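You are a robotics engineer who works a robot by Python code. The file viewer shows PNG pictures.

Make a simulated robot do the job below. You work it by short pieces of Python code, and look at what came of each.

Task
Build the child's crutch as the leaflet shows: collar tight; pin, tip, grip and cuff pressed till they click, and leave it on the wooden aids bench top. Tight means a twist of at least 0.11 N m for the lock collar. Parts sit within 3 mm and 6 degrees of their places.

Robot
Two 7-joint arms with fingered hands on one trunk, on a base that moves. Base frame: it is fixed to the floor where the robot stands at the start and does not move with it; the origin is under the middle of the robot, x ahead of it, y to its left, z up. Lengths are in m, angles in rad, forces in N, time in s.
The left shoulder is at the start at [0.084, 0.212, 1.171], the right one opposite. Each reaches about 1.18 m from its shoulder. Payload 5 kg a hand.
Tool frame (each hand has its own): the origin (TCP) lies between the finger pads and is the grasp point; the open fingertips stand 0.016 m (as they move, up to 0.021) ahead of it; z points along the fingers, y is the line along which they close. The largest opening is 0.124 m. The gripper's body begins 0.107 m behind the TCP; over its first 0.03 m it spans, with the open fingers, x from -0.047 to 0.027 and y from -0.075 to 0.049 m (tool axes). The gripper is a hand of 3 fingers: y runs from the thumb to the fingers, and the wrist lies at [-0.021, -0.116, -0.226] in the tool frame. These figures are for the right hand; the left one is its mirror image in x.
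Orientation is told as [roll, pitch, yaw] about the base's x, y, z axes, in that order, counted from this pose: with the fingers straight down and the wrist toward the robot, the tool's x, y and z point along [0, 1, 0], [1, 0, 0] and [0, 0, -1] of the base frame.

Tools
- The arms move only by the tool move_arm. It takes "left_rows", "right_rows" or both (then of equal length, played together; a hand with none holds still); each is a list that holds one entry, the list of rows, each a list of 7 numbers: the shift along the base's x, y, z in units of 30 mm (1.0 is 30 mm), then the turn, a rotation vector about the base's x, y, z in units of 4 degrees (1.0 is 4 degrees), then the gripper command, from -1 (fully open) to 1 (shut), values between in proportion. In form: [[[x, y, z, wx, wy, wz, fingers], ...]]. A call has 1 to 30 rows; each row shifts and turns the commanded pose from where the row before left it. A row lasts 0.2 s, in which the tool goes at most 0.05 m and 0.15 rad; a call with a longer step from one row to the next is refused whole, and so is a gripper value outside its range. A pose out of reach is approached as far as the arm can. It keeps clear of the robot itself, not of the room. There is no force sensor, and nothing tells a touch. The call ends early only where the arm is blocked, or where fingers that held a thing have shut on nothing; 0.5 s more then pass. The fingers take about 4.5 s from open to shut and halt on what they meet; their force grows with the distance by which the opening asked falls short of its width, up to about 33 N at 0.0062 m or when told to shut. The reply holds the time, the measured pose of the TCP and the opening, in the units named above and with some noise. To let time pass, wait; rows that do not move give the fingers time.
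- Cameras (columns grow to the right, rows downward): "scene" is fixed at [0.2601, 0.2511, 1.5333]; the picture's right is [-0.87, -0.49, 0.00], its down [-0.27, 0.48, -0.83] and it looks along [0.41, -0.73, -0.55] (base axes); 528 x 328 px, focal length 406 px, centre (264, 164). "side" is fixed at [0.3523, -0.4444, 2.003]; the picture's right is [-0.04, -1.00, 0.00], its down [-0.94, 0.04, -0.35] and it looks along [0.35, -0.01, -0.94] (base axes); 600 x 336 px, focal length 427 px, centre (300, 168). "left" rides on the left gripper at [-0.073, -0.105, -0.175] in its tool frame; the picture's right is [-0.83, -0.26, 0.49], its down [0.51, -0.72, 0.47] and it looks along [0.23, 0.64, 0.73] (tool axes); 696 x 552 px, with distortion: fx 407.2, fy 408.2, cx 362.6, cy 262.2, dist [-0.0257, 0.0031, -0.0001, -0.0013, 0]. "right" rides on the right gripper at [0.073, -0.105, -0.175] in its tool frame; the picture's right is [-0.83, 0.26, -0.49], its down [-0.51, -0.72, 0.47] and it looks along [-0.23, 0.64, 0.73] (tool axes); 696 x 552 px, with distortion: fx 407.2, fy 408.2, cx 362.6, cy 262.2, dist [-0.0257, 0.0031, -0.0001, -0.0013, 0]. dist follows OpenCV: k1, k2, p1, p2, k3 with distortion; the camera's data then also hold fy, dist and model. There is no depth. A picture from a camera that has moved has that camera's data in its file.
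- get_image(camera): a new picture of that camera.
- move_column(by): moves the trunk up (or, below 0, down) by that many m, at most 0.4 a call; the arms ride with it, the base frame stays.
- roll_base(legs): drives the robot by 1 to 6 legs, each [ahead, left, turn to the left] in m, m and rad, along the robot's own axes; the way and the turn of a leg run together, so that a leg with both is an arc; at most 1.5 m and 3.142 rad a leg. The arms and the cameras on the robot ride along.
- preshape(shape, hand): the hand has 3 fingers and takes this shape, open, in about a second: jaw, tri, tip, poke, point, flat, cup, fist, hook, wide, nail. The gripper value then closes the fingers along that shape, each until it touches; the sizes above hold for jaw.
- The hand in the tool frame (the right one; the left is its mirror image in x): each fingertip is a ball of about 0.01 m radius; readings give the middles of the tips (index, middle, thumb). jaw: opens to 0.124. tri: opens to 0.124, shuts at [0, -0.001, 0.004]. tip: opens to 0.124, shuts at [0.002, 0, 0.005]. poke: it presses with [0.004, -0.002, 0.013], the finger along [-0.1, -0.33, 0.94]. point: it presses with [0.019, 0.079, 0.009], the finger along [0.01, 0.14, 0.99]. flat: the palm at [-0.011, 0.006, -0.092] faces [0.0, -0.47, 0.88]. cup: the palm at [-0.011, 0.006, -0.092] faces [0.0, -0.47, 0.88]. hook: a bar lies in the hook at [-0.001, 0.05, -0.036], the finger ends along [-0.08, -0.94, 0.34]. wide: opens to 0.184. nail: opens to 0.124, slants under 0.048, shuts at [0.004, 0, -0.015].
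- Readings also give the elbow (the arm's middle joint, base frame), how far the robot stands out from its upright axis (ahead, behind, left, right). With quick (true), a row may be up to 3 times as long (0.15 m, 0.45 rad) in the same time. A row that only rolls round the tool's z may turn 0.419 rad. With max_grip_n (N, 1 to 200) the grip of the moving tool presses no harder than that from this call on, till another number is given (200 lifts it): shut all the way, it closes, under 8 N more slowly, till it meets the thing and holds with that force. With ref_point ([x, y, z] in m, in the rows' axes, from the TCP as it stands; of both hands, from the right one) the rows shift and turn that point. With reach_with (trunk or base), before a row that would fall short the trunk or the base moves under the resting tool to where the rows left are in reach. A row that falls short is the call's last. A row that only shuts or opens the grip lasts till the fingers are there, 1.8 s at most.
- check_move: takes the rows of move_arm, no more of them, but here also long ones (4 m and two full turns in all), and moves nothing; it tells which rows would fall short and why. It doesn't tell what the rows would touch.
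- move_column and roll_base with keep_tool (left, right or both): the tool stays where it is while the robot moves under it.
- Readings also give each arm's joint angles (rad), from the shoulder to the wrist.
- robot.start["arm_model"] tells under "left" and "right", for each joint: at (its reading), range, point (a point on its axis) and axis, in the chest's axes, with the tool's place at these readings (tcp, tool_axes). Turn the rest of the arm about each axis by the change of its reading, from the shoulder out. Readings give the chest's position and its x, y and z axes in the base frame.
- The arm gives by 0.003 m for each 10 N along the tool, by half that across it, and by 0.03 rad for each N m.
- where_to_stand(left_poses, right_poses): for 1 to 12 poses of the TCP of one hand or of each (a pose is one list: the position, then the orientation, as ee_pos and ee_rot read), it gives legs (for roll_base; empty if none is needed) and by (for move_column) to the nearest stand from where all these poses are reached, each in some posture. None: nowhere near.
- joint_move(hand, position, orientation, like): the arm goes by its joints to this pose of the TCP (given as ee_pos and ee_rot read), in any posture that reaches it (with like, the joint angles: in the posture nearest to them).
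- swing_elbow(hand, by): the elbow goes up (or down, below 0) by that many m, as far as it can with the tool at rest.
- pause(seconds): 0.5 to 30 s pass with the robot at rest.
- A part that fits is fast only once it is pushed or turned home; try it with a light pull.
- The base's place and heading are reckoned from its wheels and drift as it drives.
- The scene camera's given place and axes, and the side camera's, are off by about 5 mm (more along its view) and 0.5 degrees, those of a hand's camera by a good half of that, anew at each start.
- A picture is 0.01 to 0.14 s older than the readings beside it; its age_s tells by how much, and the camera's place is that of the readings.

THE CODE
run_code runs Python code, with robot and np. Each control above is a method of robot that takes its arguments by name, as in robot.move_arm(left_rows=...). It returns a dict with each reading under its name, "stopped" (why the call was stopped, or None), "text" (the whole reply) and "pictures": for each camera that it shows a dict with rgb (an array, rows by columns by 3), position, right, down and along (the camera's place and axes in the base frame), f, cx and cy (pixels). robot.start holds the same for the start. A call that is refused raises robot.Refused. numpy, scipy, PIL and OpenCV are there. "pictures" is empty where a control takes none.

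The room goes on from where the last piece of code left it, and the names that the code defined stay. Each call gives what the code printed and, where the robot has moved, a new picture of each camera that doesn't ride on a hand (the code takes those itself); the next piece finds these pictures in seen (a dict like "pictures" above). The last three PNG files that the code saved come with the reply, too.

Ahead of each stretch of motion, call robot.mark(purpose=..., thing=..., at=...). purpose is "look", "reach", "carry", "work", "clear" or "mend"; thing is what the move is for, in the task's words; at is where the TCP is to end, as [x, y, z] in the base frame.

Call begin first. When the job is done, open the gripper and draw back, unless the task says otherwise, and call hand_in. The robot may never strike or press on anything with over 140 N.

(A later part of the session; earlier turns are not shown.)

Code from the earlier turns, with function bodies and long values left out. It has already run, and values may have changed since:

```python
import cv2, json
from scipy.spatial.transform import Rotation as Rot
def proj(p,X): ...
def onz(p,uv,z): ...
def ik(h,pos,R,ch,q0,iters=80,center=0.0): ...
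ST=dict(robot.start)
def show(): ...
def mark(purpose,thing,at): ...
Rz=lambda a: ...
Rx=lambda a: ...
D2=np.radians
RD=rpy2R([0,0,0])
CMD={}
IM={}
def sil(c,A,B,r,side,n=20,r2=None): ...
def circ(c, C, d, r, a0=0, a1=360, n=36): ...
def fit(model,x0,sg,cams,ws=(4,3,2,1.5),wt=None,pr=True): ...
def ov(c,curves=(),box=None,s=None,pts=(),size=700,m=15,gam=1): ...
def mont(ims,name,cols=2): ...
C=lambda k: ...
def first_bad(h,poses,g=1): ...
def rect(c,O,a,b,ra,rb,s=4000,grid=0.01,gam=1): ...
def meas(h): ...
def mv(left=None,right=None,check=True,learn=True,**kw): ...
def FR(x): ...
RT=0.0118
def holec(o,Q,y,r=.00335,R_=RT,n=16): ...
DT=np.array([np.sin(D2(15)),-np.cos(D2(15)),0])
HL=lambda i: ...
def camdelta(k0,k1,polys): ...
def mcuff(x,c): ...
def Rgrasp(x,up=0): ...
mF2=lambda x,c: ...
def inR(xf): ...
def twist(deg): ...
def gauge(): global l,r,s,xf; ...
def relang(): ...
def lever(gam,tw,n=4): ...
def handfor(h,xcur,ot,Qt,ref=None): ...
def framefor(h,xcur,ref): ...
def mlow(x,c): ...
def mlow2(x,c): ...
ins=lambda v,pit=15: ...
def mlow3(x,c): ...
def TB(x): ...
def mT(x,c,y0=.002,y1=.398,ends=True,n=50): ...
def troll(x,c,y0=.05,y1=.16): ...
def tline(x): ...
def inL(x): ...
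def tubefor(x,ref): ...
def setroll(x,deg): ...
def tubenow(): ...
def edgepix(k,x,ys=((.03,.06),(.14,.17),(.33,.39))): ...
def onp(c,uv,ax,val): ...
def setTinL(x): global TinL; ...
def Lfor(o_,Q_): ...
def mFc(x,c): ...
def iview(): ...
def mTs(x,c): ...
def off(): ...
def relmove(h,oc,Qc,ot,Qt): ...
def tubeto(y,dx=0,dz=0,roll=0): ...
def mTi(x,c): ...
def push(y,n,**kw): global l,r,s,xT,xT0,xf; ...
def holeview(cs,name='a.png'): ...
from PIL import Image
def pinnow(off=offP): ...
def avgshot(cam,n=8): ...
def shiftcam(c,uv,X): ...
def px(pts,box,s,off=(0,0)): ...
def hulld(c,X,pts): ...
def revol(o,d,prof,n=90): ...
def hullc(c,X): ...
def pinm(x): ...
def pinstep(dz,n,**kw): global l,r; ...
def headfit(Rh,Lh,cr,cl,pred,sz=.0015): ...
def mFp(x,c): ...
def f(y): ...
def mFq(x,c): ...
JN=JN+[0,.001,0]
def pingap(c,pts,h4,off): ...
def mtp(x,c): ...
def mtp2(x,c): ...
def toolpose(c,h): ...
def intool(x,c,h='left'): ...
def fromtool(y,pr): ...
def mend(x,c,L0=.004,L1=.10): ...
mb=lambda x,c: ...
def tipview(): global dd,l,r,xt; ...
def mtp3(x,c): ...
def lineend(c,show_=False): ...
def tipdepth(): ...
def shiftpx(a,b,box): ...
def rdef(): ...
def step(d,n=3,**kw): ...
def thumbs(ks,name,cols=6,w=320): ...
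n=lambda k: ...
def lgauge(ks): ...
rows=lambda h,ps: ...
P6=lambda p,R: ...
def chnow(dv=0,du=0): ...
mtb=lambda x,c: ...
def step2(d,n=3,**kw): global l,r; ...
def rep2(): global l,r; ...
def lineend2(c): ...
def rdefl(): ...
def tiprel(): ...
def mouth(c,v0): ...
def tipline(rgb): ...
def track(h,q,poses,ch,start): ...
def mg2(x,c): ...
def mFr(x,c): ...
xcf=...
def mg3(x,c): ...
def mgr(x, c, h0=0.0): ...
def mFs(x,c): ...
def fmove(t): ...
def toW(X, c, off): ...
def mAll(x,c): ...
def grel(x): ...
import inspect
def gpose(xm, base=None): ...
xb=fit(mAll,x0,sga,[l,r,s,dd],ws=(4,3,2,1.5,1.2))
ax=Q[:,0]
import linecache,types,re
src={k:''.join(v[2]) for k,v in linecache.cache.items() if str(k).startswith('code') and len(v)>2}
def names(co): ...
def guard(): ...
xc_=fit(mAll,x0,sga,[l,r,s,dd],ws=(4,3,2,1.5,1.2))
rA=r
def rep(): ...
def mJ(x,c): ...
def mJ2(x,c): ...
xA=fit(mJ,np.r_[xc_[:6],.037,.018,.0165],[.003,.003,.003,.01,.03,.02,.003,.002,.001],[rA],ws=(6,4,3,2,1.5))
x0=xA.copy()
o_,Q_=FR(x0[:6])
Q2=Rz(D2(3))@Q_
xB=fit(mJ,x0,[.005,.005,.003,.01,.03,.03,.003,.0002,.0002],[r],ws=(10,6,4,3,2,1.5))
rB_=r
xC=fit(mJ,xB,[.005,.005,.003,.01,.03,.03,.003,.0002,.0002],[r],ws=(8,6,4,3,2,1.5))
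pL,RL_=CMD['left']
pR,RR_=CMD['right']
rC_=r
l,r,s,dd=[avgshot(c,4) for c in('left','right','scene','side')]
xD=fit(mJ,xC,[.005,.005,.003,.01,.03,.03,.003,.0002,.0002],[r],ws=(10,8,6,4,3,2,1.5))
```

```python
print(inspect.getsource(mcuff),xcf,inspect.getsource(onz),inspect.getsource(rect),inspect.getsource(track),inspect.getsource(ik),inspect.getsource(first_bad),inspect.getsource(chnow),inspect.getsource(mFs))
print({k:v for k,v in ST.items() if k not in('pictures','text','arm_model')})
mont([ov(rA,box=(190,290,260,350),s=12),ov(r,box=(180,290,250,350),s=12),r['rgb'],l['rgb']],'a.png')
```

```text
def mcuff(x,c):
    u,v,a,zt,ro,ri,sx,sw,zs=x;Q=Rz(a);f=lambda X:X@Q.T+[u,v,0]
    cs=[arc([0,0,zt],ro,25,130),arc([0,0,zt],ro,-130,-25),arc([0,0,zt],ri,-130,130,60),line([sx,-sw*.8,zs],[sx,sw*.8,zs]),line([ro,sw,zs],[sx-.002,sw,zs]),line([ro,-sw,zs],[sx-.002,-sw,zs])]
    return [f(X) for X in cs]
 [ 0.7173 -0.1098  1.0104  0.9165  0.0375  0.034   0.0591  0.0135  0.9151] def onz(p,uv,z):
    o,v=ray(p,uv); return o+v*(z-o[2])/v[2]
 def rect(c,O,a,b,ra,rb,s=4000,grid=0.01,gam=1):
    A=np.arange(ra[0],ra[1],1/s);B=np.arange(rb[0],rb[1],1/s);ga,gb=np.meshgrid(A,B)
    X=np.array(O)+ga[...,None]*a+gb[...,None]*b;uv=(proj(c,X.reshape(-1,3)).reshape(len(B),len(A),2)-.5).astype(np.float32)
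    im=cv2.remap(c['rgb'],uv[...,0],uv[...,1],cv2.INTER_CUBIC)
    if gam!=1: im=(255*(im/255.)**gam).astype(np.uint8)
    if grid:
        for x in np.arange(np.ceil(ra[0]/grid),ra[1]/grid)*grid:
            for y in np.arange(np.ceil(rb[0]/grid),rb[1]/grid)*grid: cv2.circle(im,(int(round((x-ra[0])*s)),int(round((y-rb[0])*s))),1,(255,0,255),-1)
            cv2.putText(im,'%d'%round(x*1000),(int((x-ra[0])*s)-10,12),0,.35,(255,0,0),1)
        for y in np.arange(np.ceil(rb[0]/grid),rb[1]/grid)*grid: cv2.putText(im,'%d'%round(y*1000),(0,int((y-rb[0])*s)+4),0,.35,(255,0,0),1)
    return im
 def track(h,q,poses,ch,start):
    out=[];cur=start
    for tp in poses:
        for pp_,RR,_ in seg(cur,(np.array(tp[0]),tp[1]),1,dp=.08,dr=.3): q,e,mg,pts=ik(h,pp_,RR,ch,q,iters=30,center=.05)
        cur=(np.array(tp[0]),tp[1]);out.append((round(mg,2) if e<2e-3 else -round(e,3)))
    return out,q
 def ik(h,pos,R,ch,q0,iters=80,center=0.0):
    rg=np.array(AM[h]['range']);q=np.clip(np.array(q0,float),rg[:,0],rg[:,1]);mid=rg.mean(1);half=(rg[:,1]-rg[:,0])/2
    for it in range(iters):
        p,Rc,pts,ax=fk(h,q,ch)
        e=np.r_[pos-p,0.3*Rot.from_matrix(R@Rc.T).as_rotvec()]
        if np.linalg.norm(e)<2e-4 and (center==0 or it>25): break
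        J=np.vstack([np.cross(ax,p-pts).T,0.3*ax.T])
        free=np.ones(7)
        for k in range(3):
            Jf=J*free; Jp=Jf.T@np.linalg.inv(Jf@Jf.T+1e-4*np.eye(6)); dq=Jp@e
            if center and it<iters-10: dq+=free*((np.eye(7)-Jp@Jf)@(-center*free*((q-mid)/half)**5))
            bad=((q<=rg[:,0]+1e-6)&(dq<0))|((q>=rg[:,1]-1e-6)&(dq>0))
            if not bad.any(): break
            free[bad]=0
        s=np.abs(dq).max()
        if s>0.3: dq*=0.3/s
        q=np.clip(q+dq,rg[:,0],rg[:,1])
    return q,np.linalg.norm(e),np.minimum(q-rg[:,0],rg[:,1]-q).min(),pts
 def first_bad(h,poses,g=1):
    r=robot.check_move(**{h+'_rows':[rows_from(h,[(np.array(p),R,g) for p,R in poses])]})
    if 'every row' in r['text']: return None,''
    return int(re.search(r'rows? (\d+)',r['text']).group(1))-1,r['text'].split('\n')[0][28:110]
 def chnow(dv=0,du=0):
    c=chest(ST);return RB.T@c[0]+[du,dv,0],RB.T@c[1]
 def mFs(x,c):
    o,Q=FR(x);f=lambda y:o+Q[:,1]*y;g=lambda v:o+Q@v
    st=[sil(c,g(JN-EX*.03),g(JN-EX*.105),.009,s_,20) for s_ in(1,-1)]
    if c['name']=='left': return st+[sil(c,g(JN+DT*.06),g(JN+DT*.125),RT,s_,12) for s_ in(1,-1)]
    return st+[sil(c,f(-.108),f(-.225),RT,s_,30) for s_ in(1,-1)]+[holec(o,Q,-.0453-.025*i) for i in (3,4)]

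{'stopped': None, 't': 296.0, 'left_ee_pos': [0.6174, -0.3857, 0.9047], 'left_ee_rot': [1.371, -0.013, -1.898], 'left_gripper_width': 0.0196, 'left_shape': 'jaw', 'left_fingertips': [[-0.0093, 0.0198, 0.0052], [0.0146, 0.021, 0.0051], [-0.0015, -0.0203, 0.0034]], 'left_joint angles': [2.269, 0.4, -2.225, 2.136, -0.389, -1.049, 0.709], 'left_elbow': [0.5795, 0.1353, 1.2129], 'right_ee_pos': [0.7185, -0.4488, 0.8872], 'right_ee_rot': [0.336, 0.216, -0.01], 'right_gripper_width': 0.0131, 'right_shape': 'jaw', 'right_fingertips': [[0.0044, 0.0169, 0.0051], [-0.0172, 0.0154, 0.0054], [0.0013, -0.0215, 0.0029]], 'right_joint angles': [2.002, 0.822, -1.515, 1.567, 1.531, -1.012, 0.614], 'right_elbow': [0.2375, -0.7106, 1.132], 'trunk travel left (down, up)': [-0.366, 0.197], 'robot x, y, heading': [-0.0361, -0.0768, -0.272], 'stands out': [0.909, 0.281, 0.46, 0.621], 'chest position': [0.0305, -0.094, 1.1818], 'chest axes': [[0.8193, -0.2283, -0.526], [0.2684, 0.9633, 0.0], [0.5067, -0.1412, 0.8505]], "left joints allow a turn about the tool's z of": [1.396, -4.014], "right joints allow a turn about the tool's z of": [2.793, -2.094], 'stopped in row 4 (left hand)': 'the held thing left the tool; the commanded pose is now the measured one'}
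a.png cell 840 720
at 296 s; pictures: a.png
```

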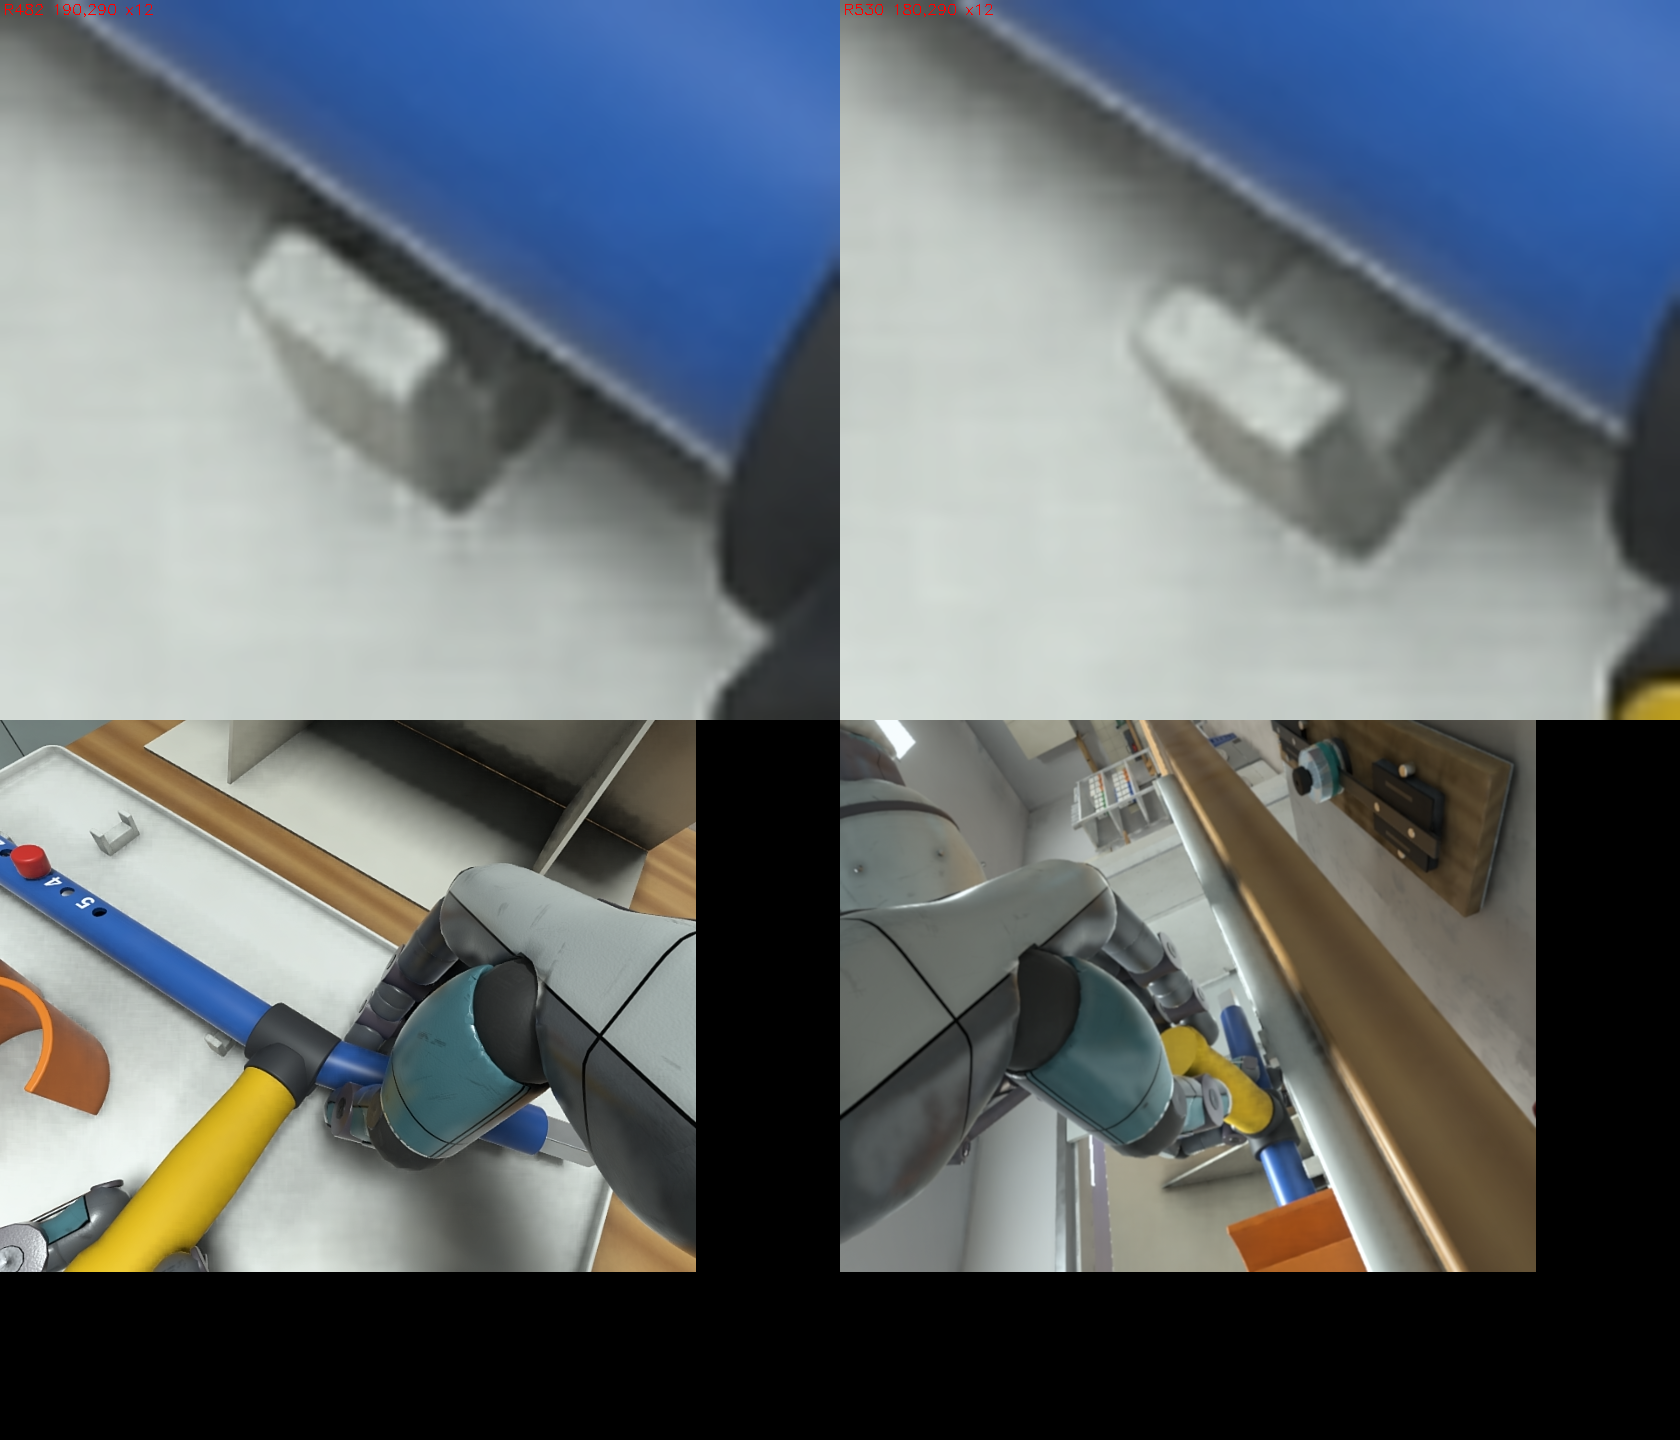

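```python
for c,x,b,pts in((rA,xA,(190,290),[(292,225),(450,338),(402,402),(243,287)]),(r,xD,(180,290),[(1183-840,283),(1347-840,392),(1295-840,453),(1130-840,335)])):
    o_,Q_=FR(x[:6]);W_=np.array([onz(c,np.array(b)+np.array(p)/12,.871) for p in pts]);print(W_.round(4))
    m_=W_[:2].mean(0);yy=(m_-o_)@Q_[:,1];print('y',yy,'axis',o_+Q_[:,1]*yy,'du',(o_+Q_[:,1]*yy-m_))
def mcW(x,c): return [toW(X,c,xb[11:]) for X in mcuff(x,c)]
x0=xcf.copy();x0[:3]+=[-.008,0,.02]
xcf2=fit(mcW,x0,[.01,.01,.1,1e-4,1e-4,1e-4,1e-4,1e-4,1e-4],[dd],ws=(4,3,2,1.5))
# best earlier hand-camera views of the cuff
cand=[]
for k in IM:
    if k[0] in 'LR':
        try: c=C(k)
        except Exception: continue
        X=np.array([xcf[0]+.03*np.cos(xcf[2]),xcf[1]+.03*np.sin(xcf[2]),.885]);d=(X-c['position'])@c['along']
        if d>0:
            uv=proj(c,X)
            if 40<uv[0]<656 and 40<uv[1]<512:
                a=c['rgb'].astype(int);n=((a[...,0]>1.7*a[...,1]*.9)&(a[...,1]>1.5*a[...,2])&(a[...,0]>110)).sum();cand.append((k,round(d,2),n,c['position'].round(2)))
print(len(cand));last=None
for c_ in cand:
    if last is None or np.linalg.norm(c_[3]-last)>.03: print(c_)
    last=c_[3]
mont([ov(dd,mcW(xcf2,dd),size=800),ov(r,mcW(xcf2,r),box=(0,200,200,420),s=4)],'a.png')
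```

```text
[[ 0.7882 -0.1708  0.871 ]
 [ 0.7878 -0.1802  0.871 ]
 [ 0.7843 -0.1804  0.871 ]
 [ 0.7846 -0.171   0.871 ]]
y -0.23087661057649225 axis [ 0.8    -0.1755  0.8867] du [0.0119 0.     0.0157]
[[ 0.7825 -0.1691  0.871 ]
 [ 0.7825 -0.1786  0.871 ]
 [ 0.779  -0.1785  0.871 ]
 [ 0.7792 -0.1688  0.871 ]]
y -0.23290844617924464 axis [ 0.7971 -0.1732  0.8881] du [0.0146 0.0007 0.0171]
fit [ 0.7074 -0.1088  1.0305  0.9165  0.0374  0.0341  0.0591  0.0136  0.9151] sd(e-3) [ 0.31  0.33 12.58  0.1   0.1   0.1   0.1   0.1   0.1 ] n 176 med 0.51
189
('R0', np.float64(0.52), np.int64(2737), array([ 0.42, -0.41,  1.33]))
('L4', np.float64(0.4), np.int64(465), array([ 0.69, -0.12,  1.31]))
('R4', np.float64(0.47), np.int64(3714), array([ 0.55, -0.51,  1.26]))
('L10', np.float64(0.48), np.int64(1459), array([0.89, 0.34, 1.11]))
('R10', np.float64(0.22), np.int64(3870), array([ 0.74, -0.09,  1.15]))
('R11', np.float64(0.17), np.int64(6268), array([ 0.73, -0.08,  1.08]))
('L12', np.float64(0.42), np.int64(1575), array([0.91, 0.33, 0.92]))
('R13', np.float64(0.26), np.int64(2812), array([ 0.72, -0.06,  1.18]))
('L13', np.float64(0.42), np.int64(2081), array([0.91, 0.33, 0.92]))
('R14', np.float64(0.26), np.int64(2828), array([ 0.72, -0.06,  1.18]))
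('L14', np.float64(0.42), np.int64(1916), array([0.91, 0.33, 0.92]))
('R15', np.float64(0.26), np.int64(2813), array([ 0.72, -0.06,  1.18]))
('L15', np.float64(0.42), np.int64(1835), array([0.92, 0.28, 1.05]))
('R16', np.float64(0.26), np.int64(2816), array([ 0.72, -0.06,  1.18]))
('L16', np.float64(0.42), np.int64(2140), array([0.92, 0.28, 1.05]))
('R17', np.float64(0.26), np.int64(2820), array([ 0.72, -0.06,  1.18]))
('L17', np.float64(0.42), np.int64(1835), array([0.96, 0.26, 1.06]))
('R18', np.float64(0.26), np.int64(2837), array([ 0.72, -0.06,  1.18]))
('L18', np.float64(0.41), np.int64(2086), array([0.95, 0.25, 1.06]))
('R19', np.float64(0.26), np.int64(2860), array([ 0.72, -0.06,  1.18]))
('L19', np.float64(0.41), np.int64(1935), array([0.95, 0.25, 1.06]))
('R20', np.float64(0.26), np.int64(2831), array([ 0.72, -0.06,  1.18]))
('L20', np.float64(0.41), np.int64(2070), array([0.95, 0.25, 1.06]))
('R21', np.float64(0.26), np.int64(2816), array([ 0.72, -0.06,  1.18]))
('L31', np.float64(0.41), np.int64(2143), array([0.94, 0.25, 1.07]))
('R32', np.float64(0.26), np.int64(2727), array([ 0.72, -0.06,  1.18]))
('L32', np.float64(0.43), np.int64(422), array([0.86, 0.2 , 1.2 ]))
('R33', np.float64(0.26), np.int64(2820), array([ 0.72, -0.06,  1.18]))
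('L34', np.float64(0.31), np.int64(3283), array([0.73, 0.29, 0.99]))
('R35', np.float64(0.26), np.int64(2798), array([ 0.72, -0.06,  1.18]))
('L35', np.float64(0.38), np.int64(2280), array([0.91, 0.27, 1.01]))
('R36', np.float64(0.26), np.int64(2849), array([ 0.72, -0.06,  1.18]))
('L37', np.float64(0.41), np.int64(1949), array([0.94, 0.25, 1.07]))
('R38', np.float64(0.26), np.int64(2830), array([ 0.72, -0.06,  1.18]))
('L38', np.float64(0.41), np.int64(1621), array([0.82, 0.2 , 1.21]))
('R39', np.float64(0.26), np.int64(2818), array([ 0.72, -0.06,  1.18]))
('L40', np.float64(0.39), np.int64(2416), array([0.79, 0.2 , 1.21]))
('R41', np.float64(0.26), np.int64(2650), array([ 0.72, -0.06,  1.18]))
('L41', np.float64(0.39), np.int64(2588), array([0.79, 0.2 , 1.21]))
('R42', np.float64(0.21), np.int64(3877), array([ 0.65, -0.09,  1.12]))
('L42', np.float64(0.4), np.int64(2478), array([0.78, 0.2 , 1.21]))
('R43', np.float64(0.21), np.int64(3935), array([ 0.65, -0.09,  1.12]))
('L43', np.float64(0.4), np.int64(2428), array([0.79, 0.2 , 1.21]))
('R44', np.float64(0.21), np.int64(4016), array([ 0.65, -0.09,  1.12]))
('L44', np.float64(0.39), np.int64(2656), array([0.77, 0.2 , 1.21]))
('R45', np.float64(0.21), np.int64(3908), array([ 0.65, -0.09,  1.12]))
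('L45', np.float64(0.39), np.int64(2866), array([0.77, 0.2 , 1.21]))
('R46', np.float64(0.21), np.int64(3945), array([ 0.65, -0.09,  1.12]))
('L46', np.float64(0.38), np.int64(3153), array([0.75, 0.21, 1.2 ]))
('R47', np.float64(0.21), np.int64(3970), array([ 0.65, -0.09,  1.12]))
('L47', np.float64(0.37), np.int64(3270), array([0.74, 0.21, 1.19]))
('R48', np.float64(0.21), np.int64(3983), array([ 0.65, -0.09,  1.12]))
('L48', np.float64(0.36), np.int64(3409), array([0.72, 0.22, 1.18]))
('R53', np.float64(0.18), np.int64(7251), array([ 0.72, -0.06,  1.09]))
('L53', np.float64(0.47), np.int64(2158), array([0.7 , 0.3 , 1.21]))
('L55', np.float64(0.17), np.int64(1961), array([ 0.77, -0.08,  1.08]))
('L56', np.float64(0.14), np.int64(1802), array([ 0.77, -0.08,  1.05]))
('L58', np.float64(0.17), np.int64(2584), array([ 0.77, -0.08,  1.08]))
('L59', np.float64(0.27), np.int64(3857), array([0.66, 0.04, 1.18]))
('R65', np.float64(0.17), np.int64(7049), array([ 0.73, -0.09,  1.08]))
('L73', np.float64(0.25), np.int64(14195), array([0.59, 0.02, 1.09]))
('R74', np.float64(0.17), np.int64(6955), array([ 0.74, -0.09,  1.08]))
('L74', np.float64(0.23), np.int64(18341), array([0.59, 0.03, 1.07]))
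('R75', np.float64(0.17), np.int64(6647), array([ 0.74, -0.09,  1.08]))
('L75', np.float64(0.2), np.int64(6579), array([ 0.67, -0.08,  1.11]))
('R76', np.float64(0.17), np.int64(6606), array([ 0.74, -0.09,  1.08]))
('L84', np.float64(0.2), np.int64(6685), array([ 0.67, -0.08,  1.11]))
('R108', np.float64(0.17), np.int64(6594), array([ 0.73, -0.09,  1.08]))
('L112', np.float64(0.2), np.int64(6832), array([ 0.67, -0.08,  1.1 ]))
('R116', np.float64(0.17), np.int64(6564), array([ 0.73, -0.09,  1.08]))
('L119', np.float64(0.19), np.int64(8055), array([ 0.67, -0.08,  1.09]))
('R122', np.float64(0.17), np.int64(6605), array([ 0.73, -0.09,  1.09]))
('L125', np.float64(0.18), np.int64(9998), array([ 0.67, -0.08,  1.08]))
('R128', np.float64(0.17), np.int64(6595), array([ 0.73, -0.09,  1.09]))
('L134', np.float64(0.18), np.int64(10093), array([ 0.67, -0.08,  1.08]))
('R144', np.float64(0.17), np.int64(6601), array([ 0.73, -0.09,  1.09]))
('L147', np.float64(0.18), np.int64(10856), array([ 0.67, -0.08,  1.08]))
('R150', np.float64(0.17), np.int64(6601), array([ 0.73, -0.09,  1.09]))
('L153', np.float64(0.18), np.int64(10971), array([ 0.67, -0.08,  1.08]))
('R156', np.float64(0.17), np.int64(6515), array([ 0.73, -0.09,  1.09]))
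('L162', np.float64(0.2), np.int64(8096), array([ 0.67, -0.08,  1.1 ]))
('L202', np.float64(0.26), np.int64(14822), array([0.56, 0.1 , 1.04]))
('L211', np.float64(0.24), np.int64(17566), array([0.57, 0.09, 1.  ]))
('L220', np.float64(0.2), np.int64(1622), array([ 0.67, -0.07,  1.12]))
('R388', np.float64(0.36), np.int64(4807), array([ 0.68, -0.31,  1.25]))
('L388', np.float64(0.32), np.int64(4347), array([ 0.62, -0.01,  1.21]))
a.png cell 800 880
at 296 s; pictures: a.png
```

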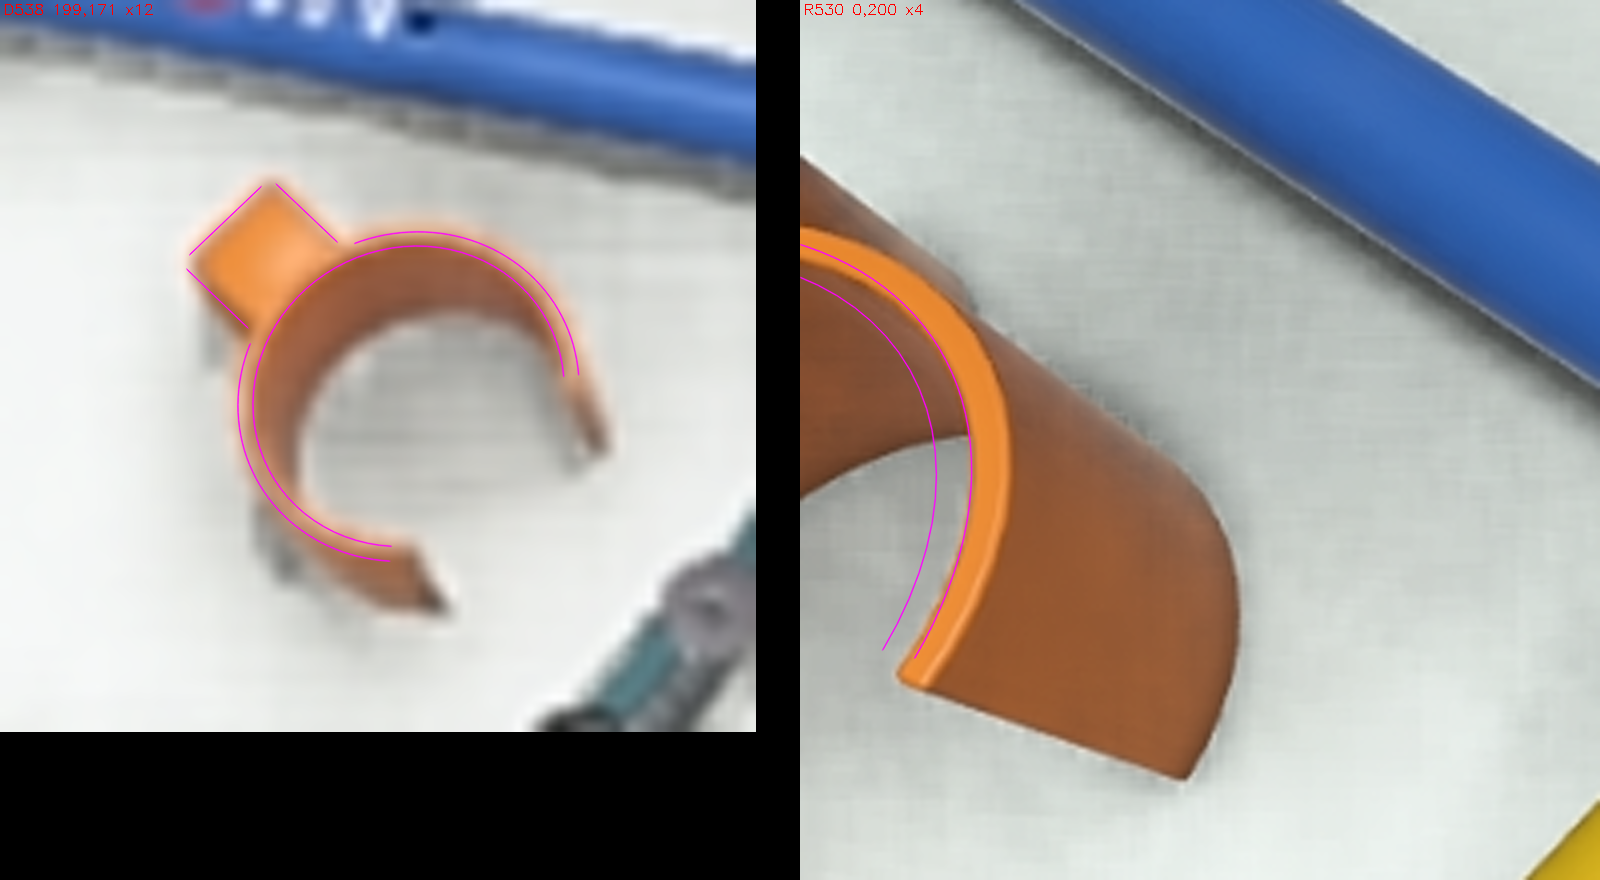

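```python
ims=[]
for k in('L74','L211','L34','L12','R388','L388','L153','R53','L220'):
    c=C(k);a=c['rgb'].astype(int);X=np.array([xcf[0]+.01,xcf[1]+.015,.885]);uv=proj(c,X);d=(X-c['position'])@c['along'];h_=.075*407/d
    box=(uv[0]-h_,uv[1]-h_,uv[0]+h_,uv[1]+h_);im=ov(c,box=box,size=900);f_=640/max(im.shape[:2]);ims.append(cv2.resize(im,None,fx=f_,fy=f_,interpolation=cv2.INTER_AREA))
mont(ims,'a.png',3)
import glob,os;print(sorted(glob.glob('*.png'),key=os.path.getmtime))
```

```text
a.png cell 640 640
['scene.png', 'r1.png', 'r2.png', 's1.png', 'leaflet.png', 'left.png', 'right.png', 'side.png', 'b.png', 'a.png']
at 296 s; pictures: a.png
```

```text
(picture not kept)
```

View leaflet.png

```text
The path leaflet.png is not an absolute path, it should start with `/`. Maybe you meant /leaflet.png?
```

```python
im=Image.open('leaflet.png');print(im.size,os.getcwd());im.save('b.png')
print(re.findall(r'.*Rci.*',''.join(src.values()))[:8])
```

```text
(1680, 1188) /workdir/runs/start0
['Rcp=Rz(D2(59.5))@Rx(D2(-22))@RD;Rci=Rz(D2(15))@Rx(D2(60))@RD', "    b,q2=track('right',qr,[((.85,-.5,1.0),RJ),((.81,-.245,.88),RJ),((.74,-.06,.95),Rcp),((.74,-.06,.895),Rcp),((.86,-.45,.93),Rci),((.85,-.38,.92),Rci)],ch,Rs_)", "    b,q2=track('right',qf,[((.85,-.5,1.0),RJ),((.81,-.245,.88),RJ),((.74,-.06,.95),Rcp),((.74,-.06,.895),Rcp),((.86,-.45,.93),Rci),((.85,-.38,.92),Rci)],ch,Rs_)"]
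at 296 s; pictures: b.png
```

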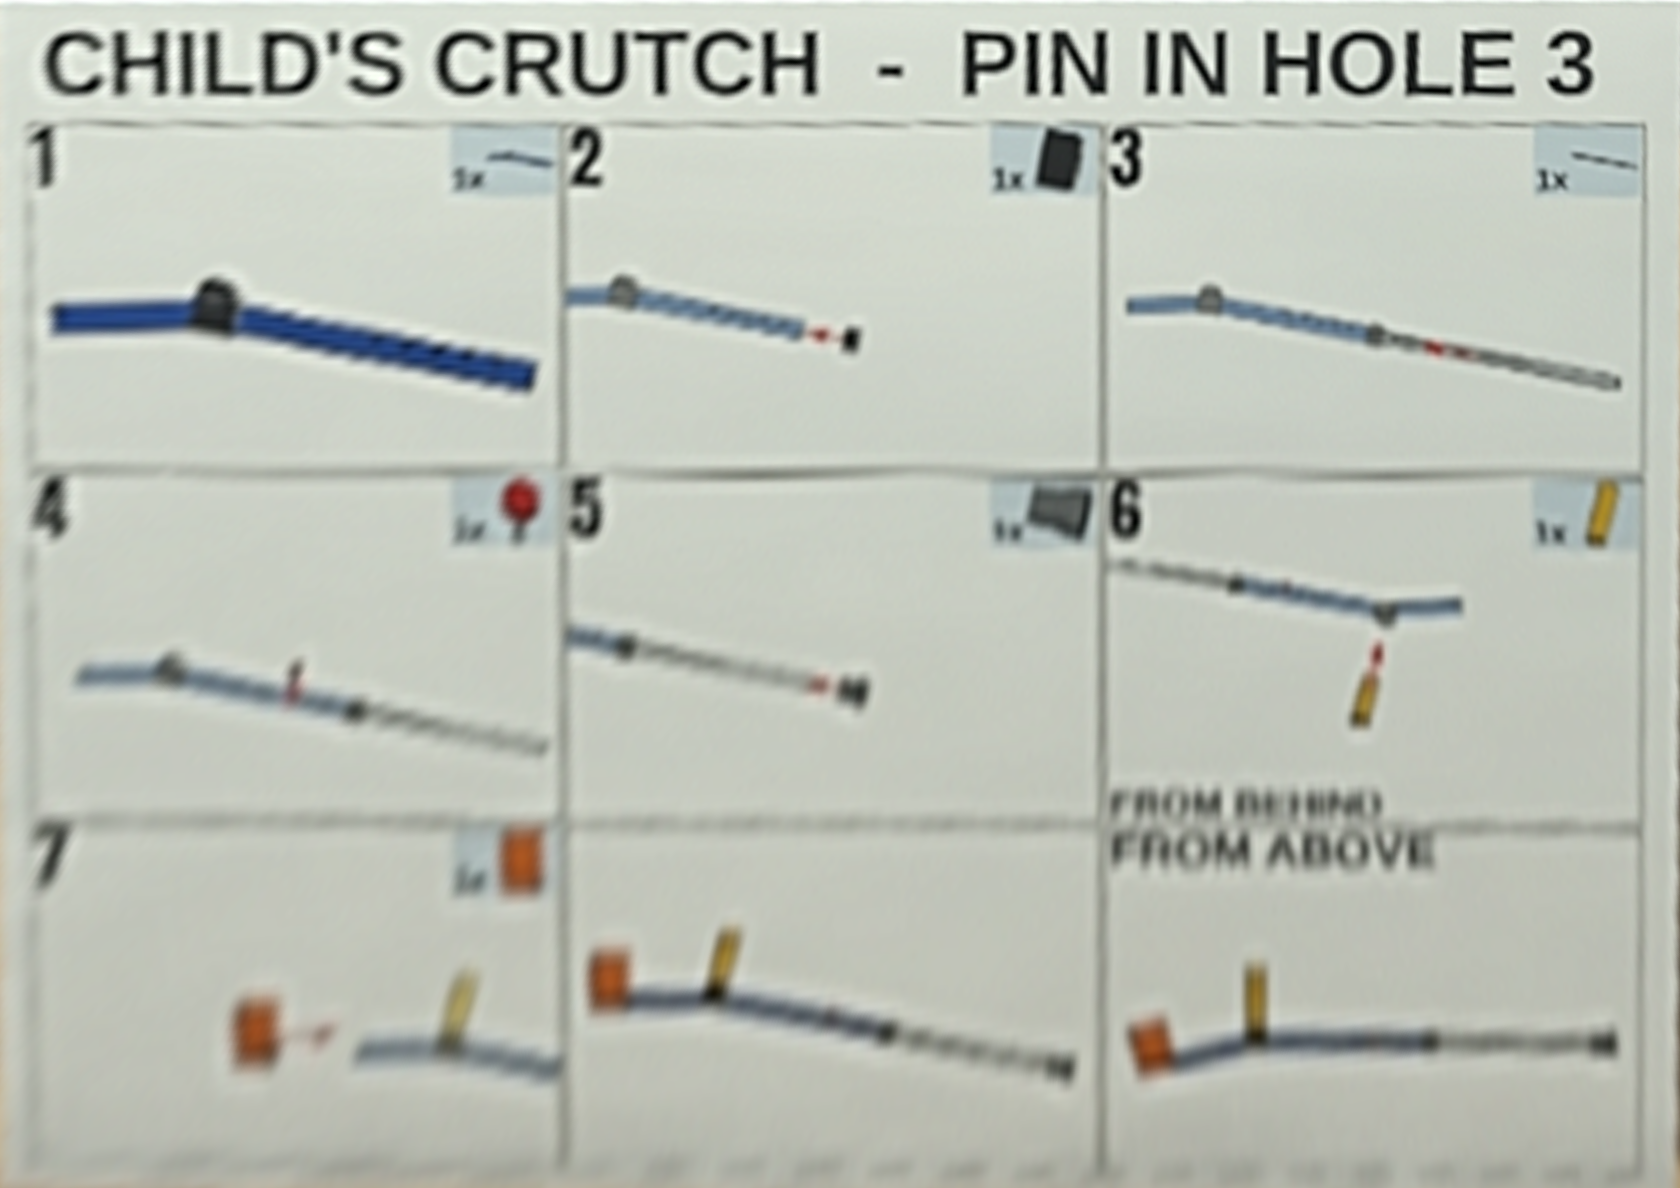

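```python
qr=np.array(ST['right_joint angles']);ql=np.array(ST['left_joint angles']);ch=chnow()
xfl=np.array([.7977,.0595,.8775,0,0,-.018]);o,Q=FR(xfl);NN=np.array([.9659,.2588,0])
def lifted(x,pitch):
    o,Q=FR(x);pv=o+Q@[0,-.027,-RT];M=Rot.from_rotvec(-Q[:,0]*D2(pitch)).as_matrix();return pv+M@(o-pv),M@Q
oL,QL=lifted(xfl,4.5)
QC=np.c_[NN,np.cross(DT,NN),DT]   # cuff axes in frame coords
print(QC,np.linalg.det(QC))
def cuffpose(o,Q,gap): return o+Q@(JN+DT*(.13+gap+.0615)-NN*.048),Q@QC   # origin: ring centre on the top plane
for tl in(22,30,38):
    Rg=Rx(D2(-tl))@RD;pg=np.array([.0465,0,-.02])-Rg@[-.004,0,.0045]
    Qc=Rz(xcf2[2]);oc=np.r_[xcf2[:2],.9155];Pp=(oc+Qc@pg,Qc@Rg)
    ins=lambda g_,o=oL,Q=QL:(cuffpose(o,Q,g_)[0]+cuffpose(o,Q,g_)[1]@pg,cuffpose(o,Q,g_)[1]@Rg)
    b,q2=track('right',qr,[(meas('right')[0]+[0,0,.06],meas('right')[1]),(Pp[0]+[0,0,.06],Pp[1]),Pp,(Pp[0]+[0,0,.08],Pp[1]),ins(.07),ins(0)],ch,meas('right'));print(tl,b,q2.round(2),Pp[0],ins(0)[0])
    if tl==30: qr2=q2;Pins=ins(0)
for tl,yw in((0,0),(-10,0),(-20,0),(-30,0)):
    Rl=Rx(D2(tl))@RD;pl=np.array([0,-.2,0])-Rl@[0,0,.003]
    b,q2=track('left',ql,[(meas('left')[0]-ax*.06,meas('left')[1]),((.70,.16,1.05),Q@Rl),(o+Q@pl+[0,0,.08],Q@Rl),(o+Q@pl,Q@Rl),(oL+QL@pl,QL@Rl)],ch,meas('left'))
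    p_,R_=oL+QL@pl,QL@Rl;c=dict(l);pt,Rt=toolpose(l,'left')
    c['position']=p_+R_@Rt.T@(l['position']-pt)
    for k in('right','down','along'): c[k]=R_@Rt.T@l[k]
    print('left',tl,b,q2.round(2),[proj(c,oL+QL@(JN+DT*s_)).round() for s_ in(0,.13,.165,.2)])
    if tl==-20: ql2=q2;Pl=(p_,R_)
# final lay-down
for yaw,tipp in((-51,(1.22,-.36)),(-55,(1.24,-.39))):
  Qf=Rz(D2(yaw))@Rx(D2(-1.4));of=np.r_[tipp,.869]-Qf@[0,.287,0]
  tr=lambda P_:(of+Qf@QL.T@(P_[0]-oL),Qf@QL.T@P_[1])
  print('yaw',yaw,'ring',cuffpose(of,Qf,0)[0],'L',tr(Pl)[0],'R',tr(Pins)[0])
  for dv in(-.4,-.5,-.6):
    sh=lambda P_:(P_[0]+[0,dv,.05],P_[1]);c2=chnow(dv)
    print(dv,track('left',ql2,[sh(Pl),tr(Pl)],c2,sh(Pl))[0],track('right',qr2,[sh(Pins),tr(Pins)],c2,sh(Pins))[0])
guard()
```

```text
[[ 0.9659 -0.      0.2588]
 [ 0.2588  0.     -0.9659]
 [ 0.      1.      0.    ]] 0.9999402498628333
22 [np.float64(0.89), np.float64(0.54), np.float64(0.55), np.float64(0.54), np.float64(0.68), np.float64(0.76)] [ 1.4   0.83 -0.66  1.22  2.1  -1.1   0.07] [ 0.7267 -0.0661  0.8982] [ 0.8333 -0.3865  0.9159]
30 [np.float64(0.89), np.float64(0.49), np.float64(0.5), np.float64(0.49), np.float64(0.74), np.float64(0.82)] [ 1.47  0.88 -0.77  1.27  2.04 -1.05  0.09] [ 0.7265 -0.066   0.8974] [ 0.8331 -0.3857  0.9161]
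38 [np.float64(0.89), np.float64(0.44), np.float64(0.46), np.float64(0.44), np.float64(0.82), np.float64(0.9)] [ 1.55  0.93 -0.89  1.33  1.96 -1.01  0.12] [ 0.7263 -0.0658  0.8966] [ 0.8329 -0.3849  0.9163]
left 0 [np.float64(0.24), np.float64(0.42), np.float64(0.53), np.float64(0.6), np.float64(0.64)] [ 1.94  0.48 -1.45  1.74  0.82 -1.36  1.31] [array([492., 271.]), array([693.,  89.]), array([747.,  39.]), array([801., -11.])]
left -10 [np.float64(0.24), np.float64(0.43), np.float64(0.64), np.float64(0.71), np.float64(0.74)] [ 1.85  0.55 -1.35  1.77  0.82 -1.25  1.33] [array([497., 284.]), array([680., 143.]), array([726., 108.]), array([769.,  74.])]
left -20 [np.float64(0.24), np.float64(0.45), np.float64(0.71), np.float64(0.73), np.float64(0.72)] [ 1.77  0.6  -1.28  1.8   0.83 -1.11  1.36] [array([497., 298.]), array([661., 190.]), array([698., 166.]), array([733., 142.])]
left -30 [np.float64(0.24), np.float64(0.47), np.float64(0.69), np.float64(0.72), np.float64(0.71)] [ 1.7   0.65 -1.23  1.8   0.86 -0.95  1.39] [array([493., 312.]), array([637., 231.]), array([667., 214.]), array([696., 198.])]
yaw -51 ring [ 0.6287 -0.843   0.8877] L [ 0.8425 -0.6657  0.8837] R [ 0.677  -0.8556  0.8926]
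-0.4 [np.float64(0.7), np.float64(0.63)] [np.float64(0.87), np.float64(0.37)]
-0.5 [np.float64(0.7), np.float64(0.8)] [np.float64(0.87), np.float64(0.27)]
-0.6 [np.float64(0.7), np.float64(0.88)] [np.float64(0.87), np.float64(0.21)]
yaw -55 ring [ 0.6164 -0.8305  0.8877] L [ 0.8421 -0.6686  0.8837] R [ 0.6638 -0.8465  0.8926]
-0.4 [np.float64(0.7), np.float64(0.6)] [np.float64(0.87), np.float64(0.3)]
-0.5 [np.float64(0.7), np.float64(0.77)] [np.float64(0.87), np.float64(0.2)]
-0.6 [np.float64(0.7), np.float64(0.83)] [np.float64(0.87), np.float64(0.16)]
at 296 s; pictures: none, as the robot has not moved
```

```python
pL,RL_=CMD['left'];pR,RR_=CMD['right']
Rl=Rx(D2(-28))@RD;Lw=(np.array([.70,.15,1.05]),Q@Rl)
mark('clear','grip',Lw[0])
res=mv([(pL+ax*.0015,RL_,1),(pL+ax*.003,RL_,1)],[(pR-ax*.002,RR_,1),(pR-ax*.0035,RR_,1)],learn=False,max_grip_n=14)
res=mv([CMD['left']+(1,)],None,learn=False,check=False,max_grip_n=3)
res=mv([CMD['left']+(.05,)],None,learn=False,check=False)
l,r,s,dd=[avgshot(c,4) for c in('left','right','scene','side')];show()
xE=fit(mJ,xD,[.005,.005,.003,.01,.03,.03,.003,.0002,.0002],[r],ws=(10,8,6,4,3,2,1.5))
mont([ov(r,box=(180,290,250,350),s=12),ov(r,mJ(xE,r),box=(0,0,696,552),s=1),ov(l,box=(300,280,500,480),s=4),ov(dd,box=(80,110,350,280),s=3)],'a.png')
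```

```text
left err mm [0.1 0.1 1. ] deg [-0.07 -0.01  0.13] w 0.0208 [[-0.0093, 0.0198, 0.0052], [0.0163, 0.0206, 0.0057], [-0.0012, -0.0211, 0.0035]]
right err mm [ 0.7  0.8 -0.5] deg [ 0.13  0.3  -0.17] w 0.0136 [[0.0098, 0.0176, 0.0058], [-0.0162, 0.0162, 0.0058], [0.0002, -0.0224, 0.0037]]
left err mm [-0.1 -0.4  0.8] deg [-0.07 -0.    0.04] w 0.0208 [[-0.009, 0.0195, 0.0045], [0.0165, 0.022, 0.0049], [-0.0009, -0.021, 0.0046]]
left err mm [0.4 0.1 0.9] deg [-0.07  0.    0.12] w 0.057 [[-0.0078, 0.0398, 0.0047], [0.0154, 0.038, 0.0053], [0.0003, -0.0397, 0.0047]]
t 299.3 stopped None base [-0.0361, -0.0769, -0.272] chest [0.0307, -0.0941, 1.1817]
left [ 0.6942 -0.2181  0.9054] [ 78.4  -0.9 -94.3] w 0.057 q [2.269, 0.403, -2.224, 2.138, -0.389, -1.044, 0.707] elb [0.529  0.2785 1.2163]
right [ 0.809  -0.2549  0.8869] [19.  12.  13.2] w 0.0139 q [2.002, 0.829, -1.517, 1.578, 1.511, -1.005, 0.634] elb [ 0.4101 -0.6323  1.1327]
fit [ 0.7973  0.0569  0.8785 -0.0329  0.1196 -0.0029  0.0237  0.0215  0.0161] sd(e-3) [0.29 0.22 0.49 3.93 8.61 2.   0.32 0.14 0.18] n 147 med 0.22
a.png cell 840 800
at 299 s; pictures: scene, side, a.png
```

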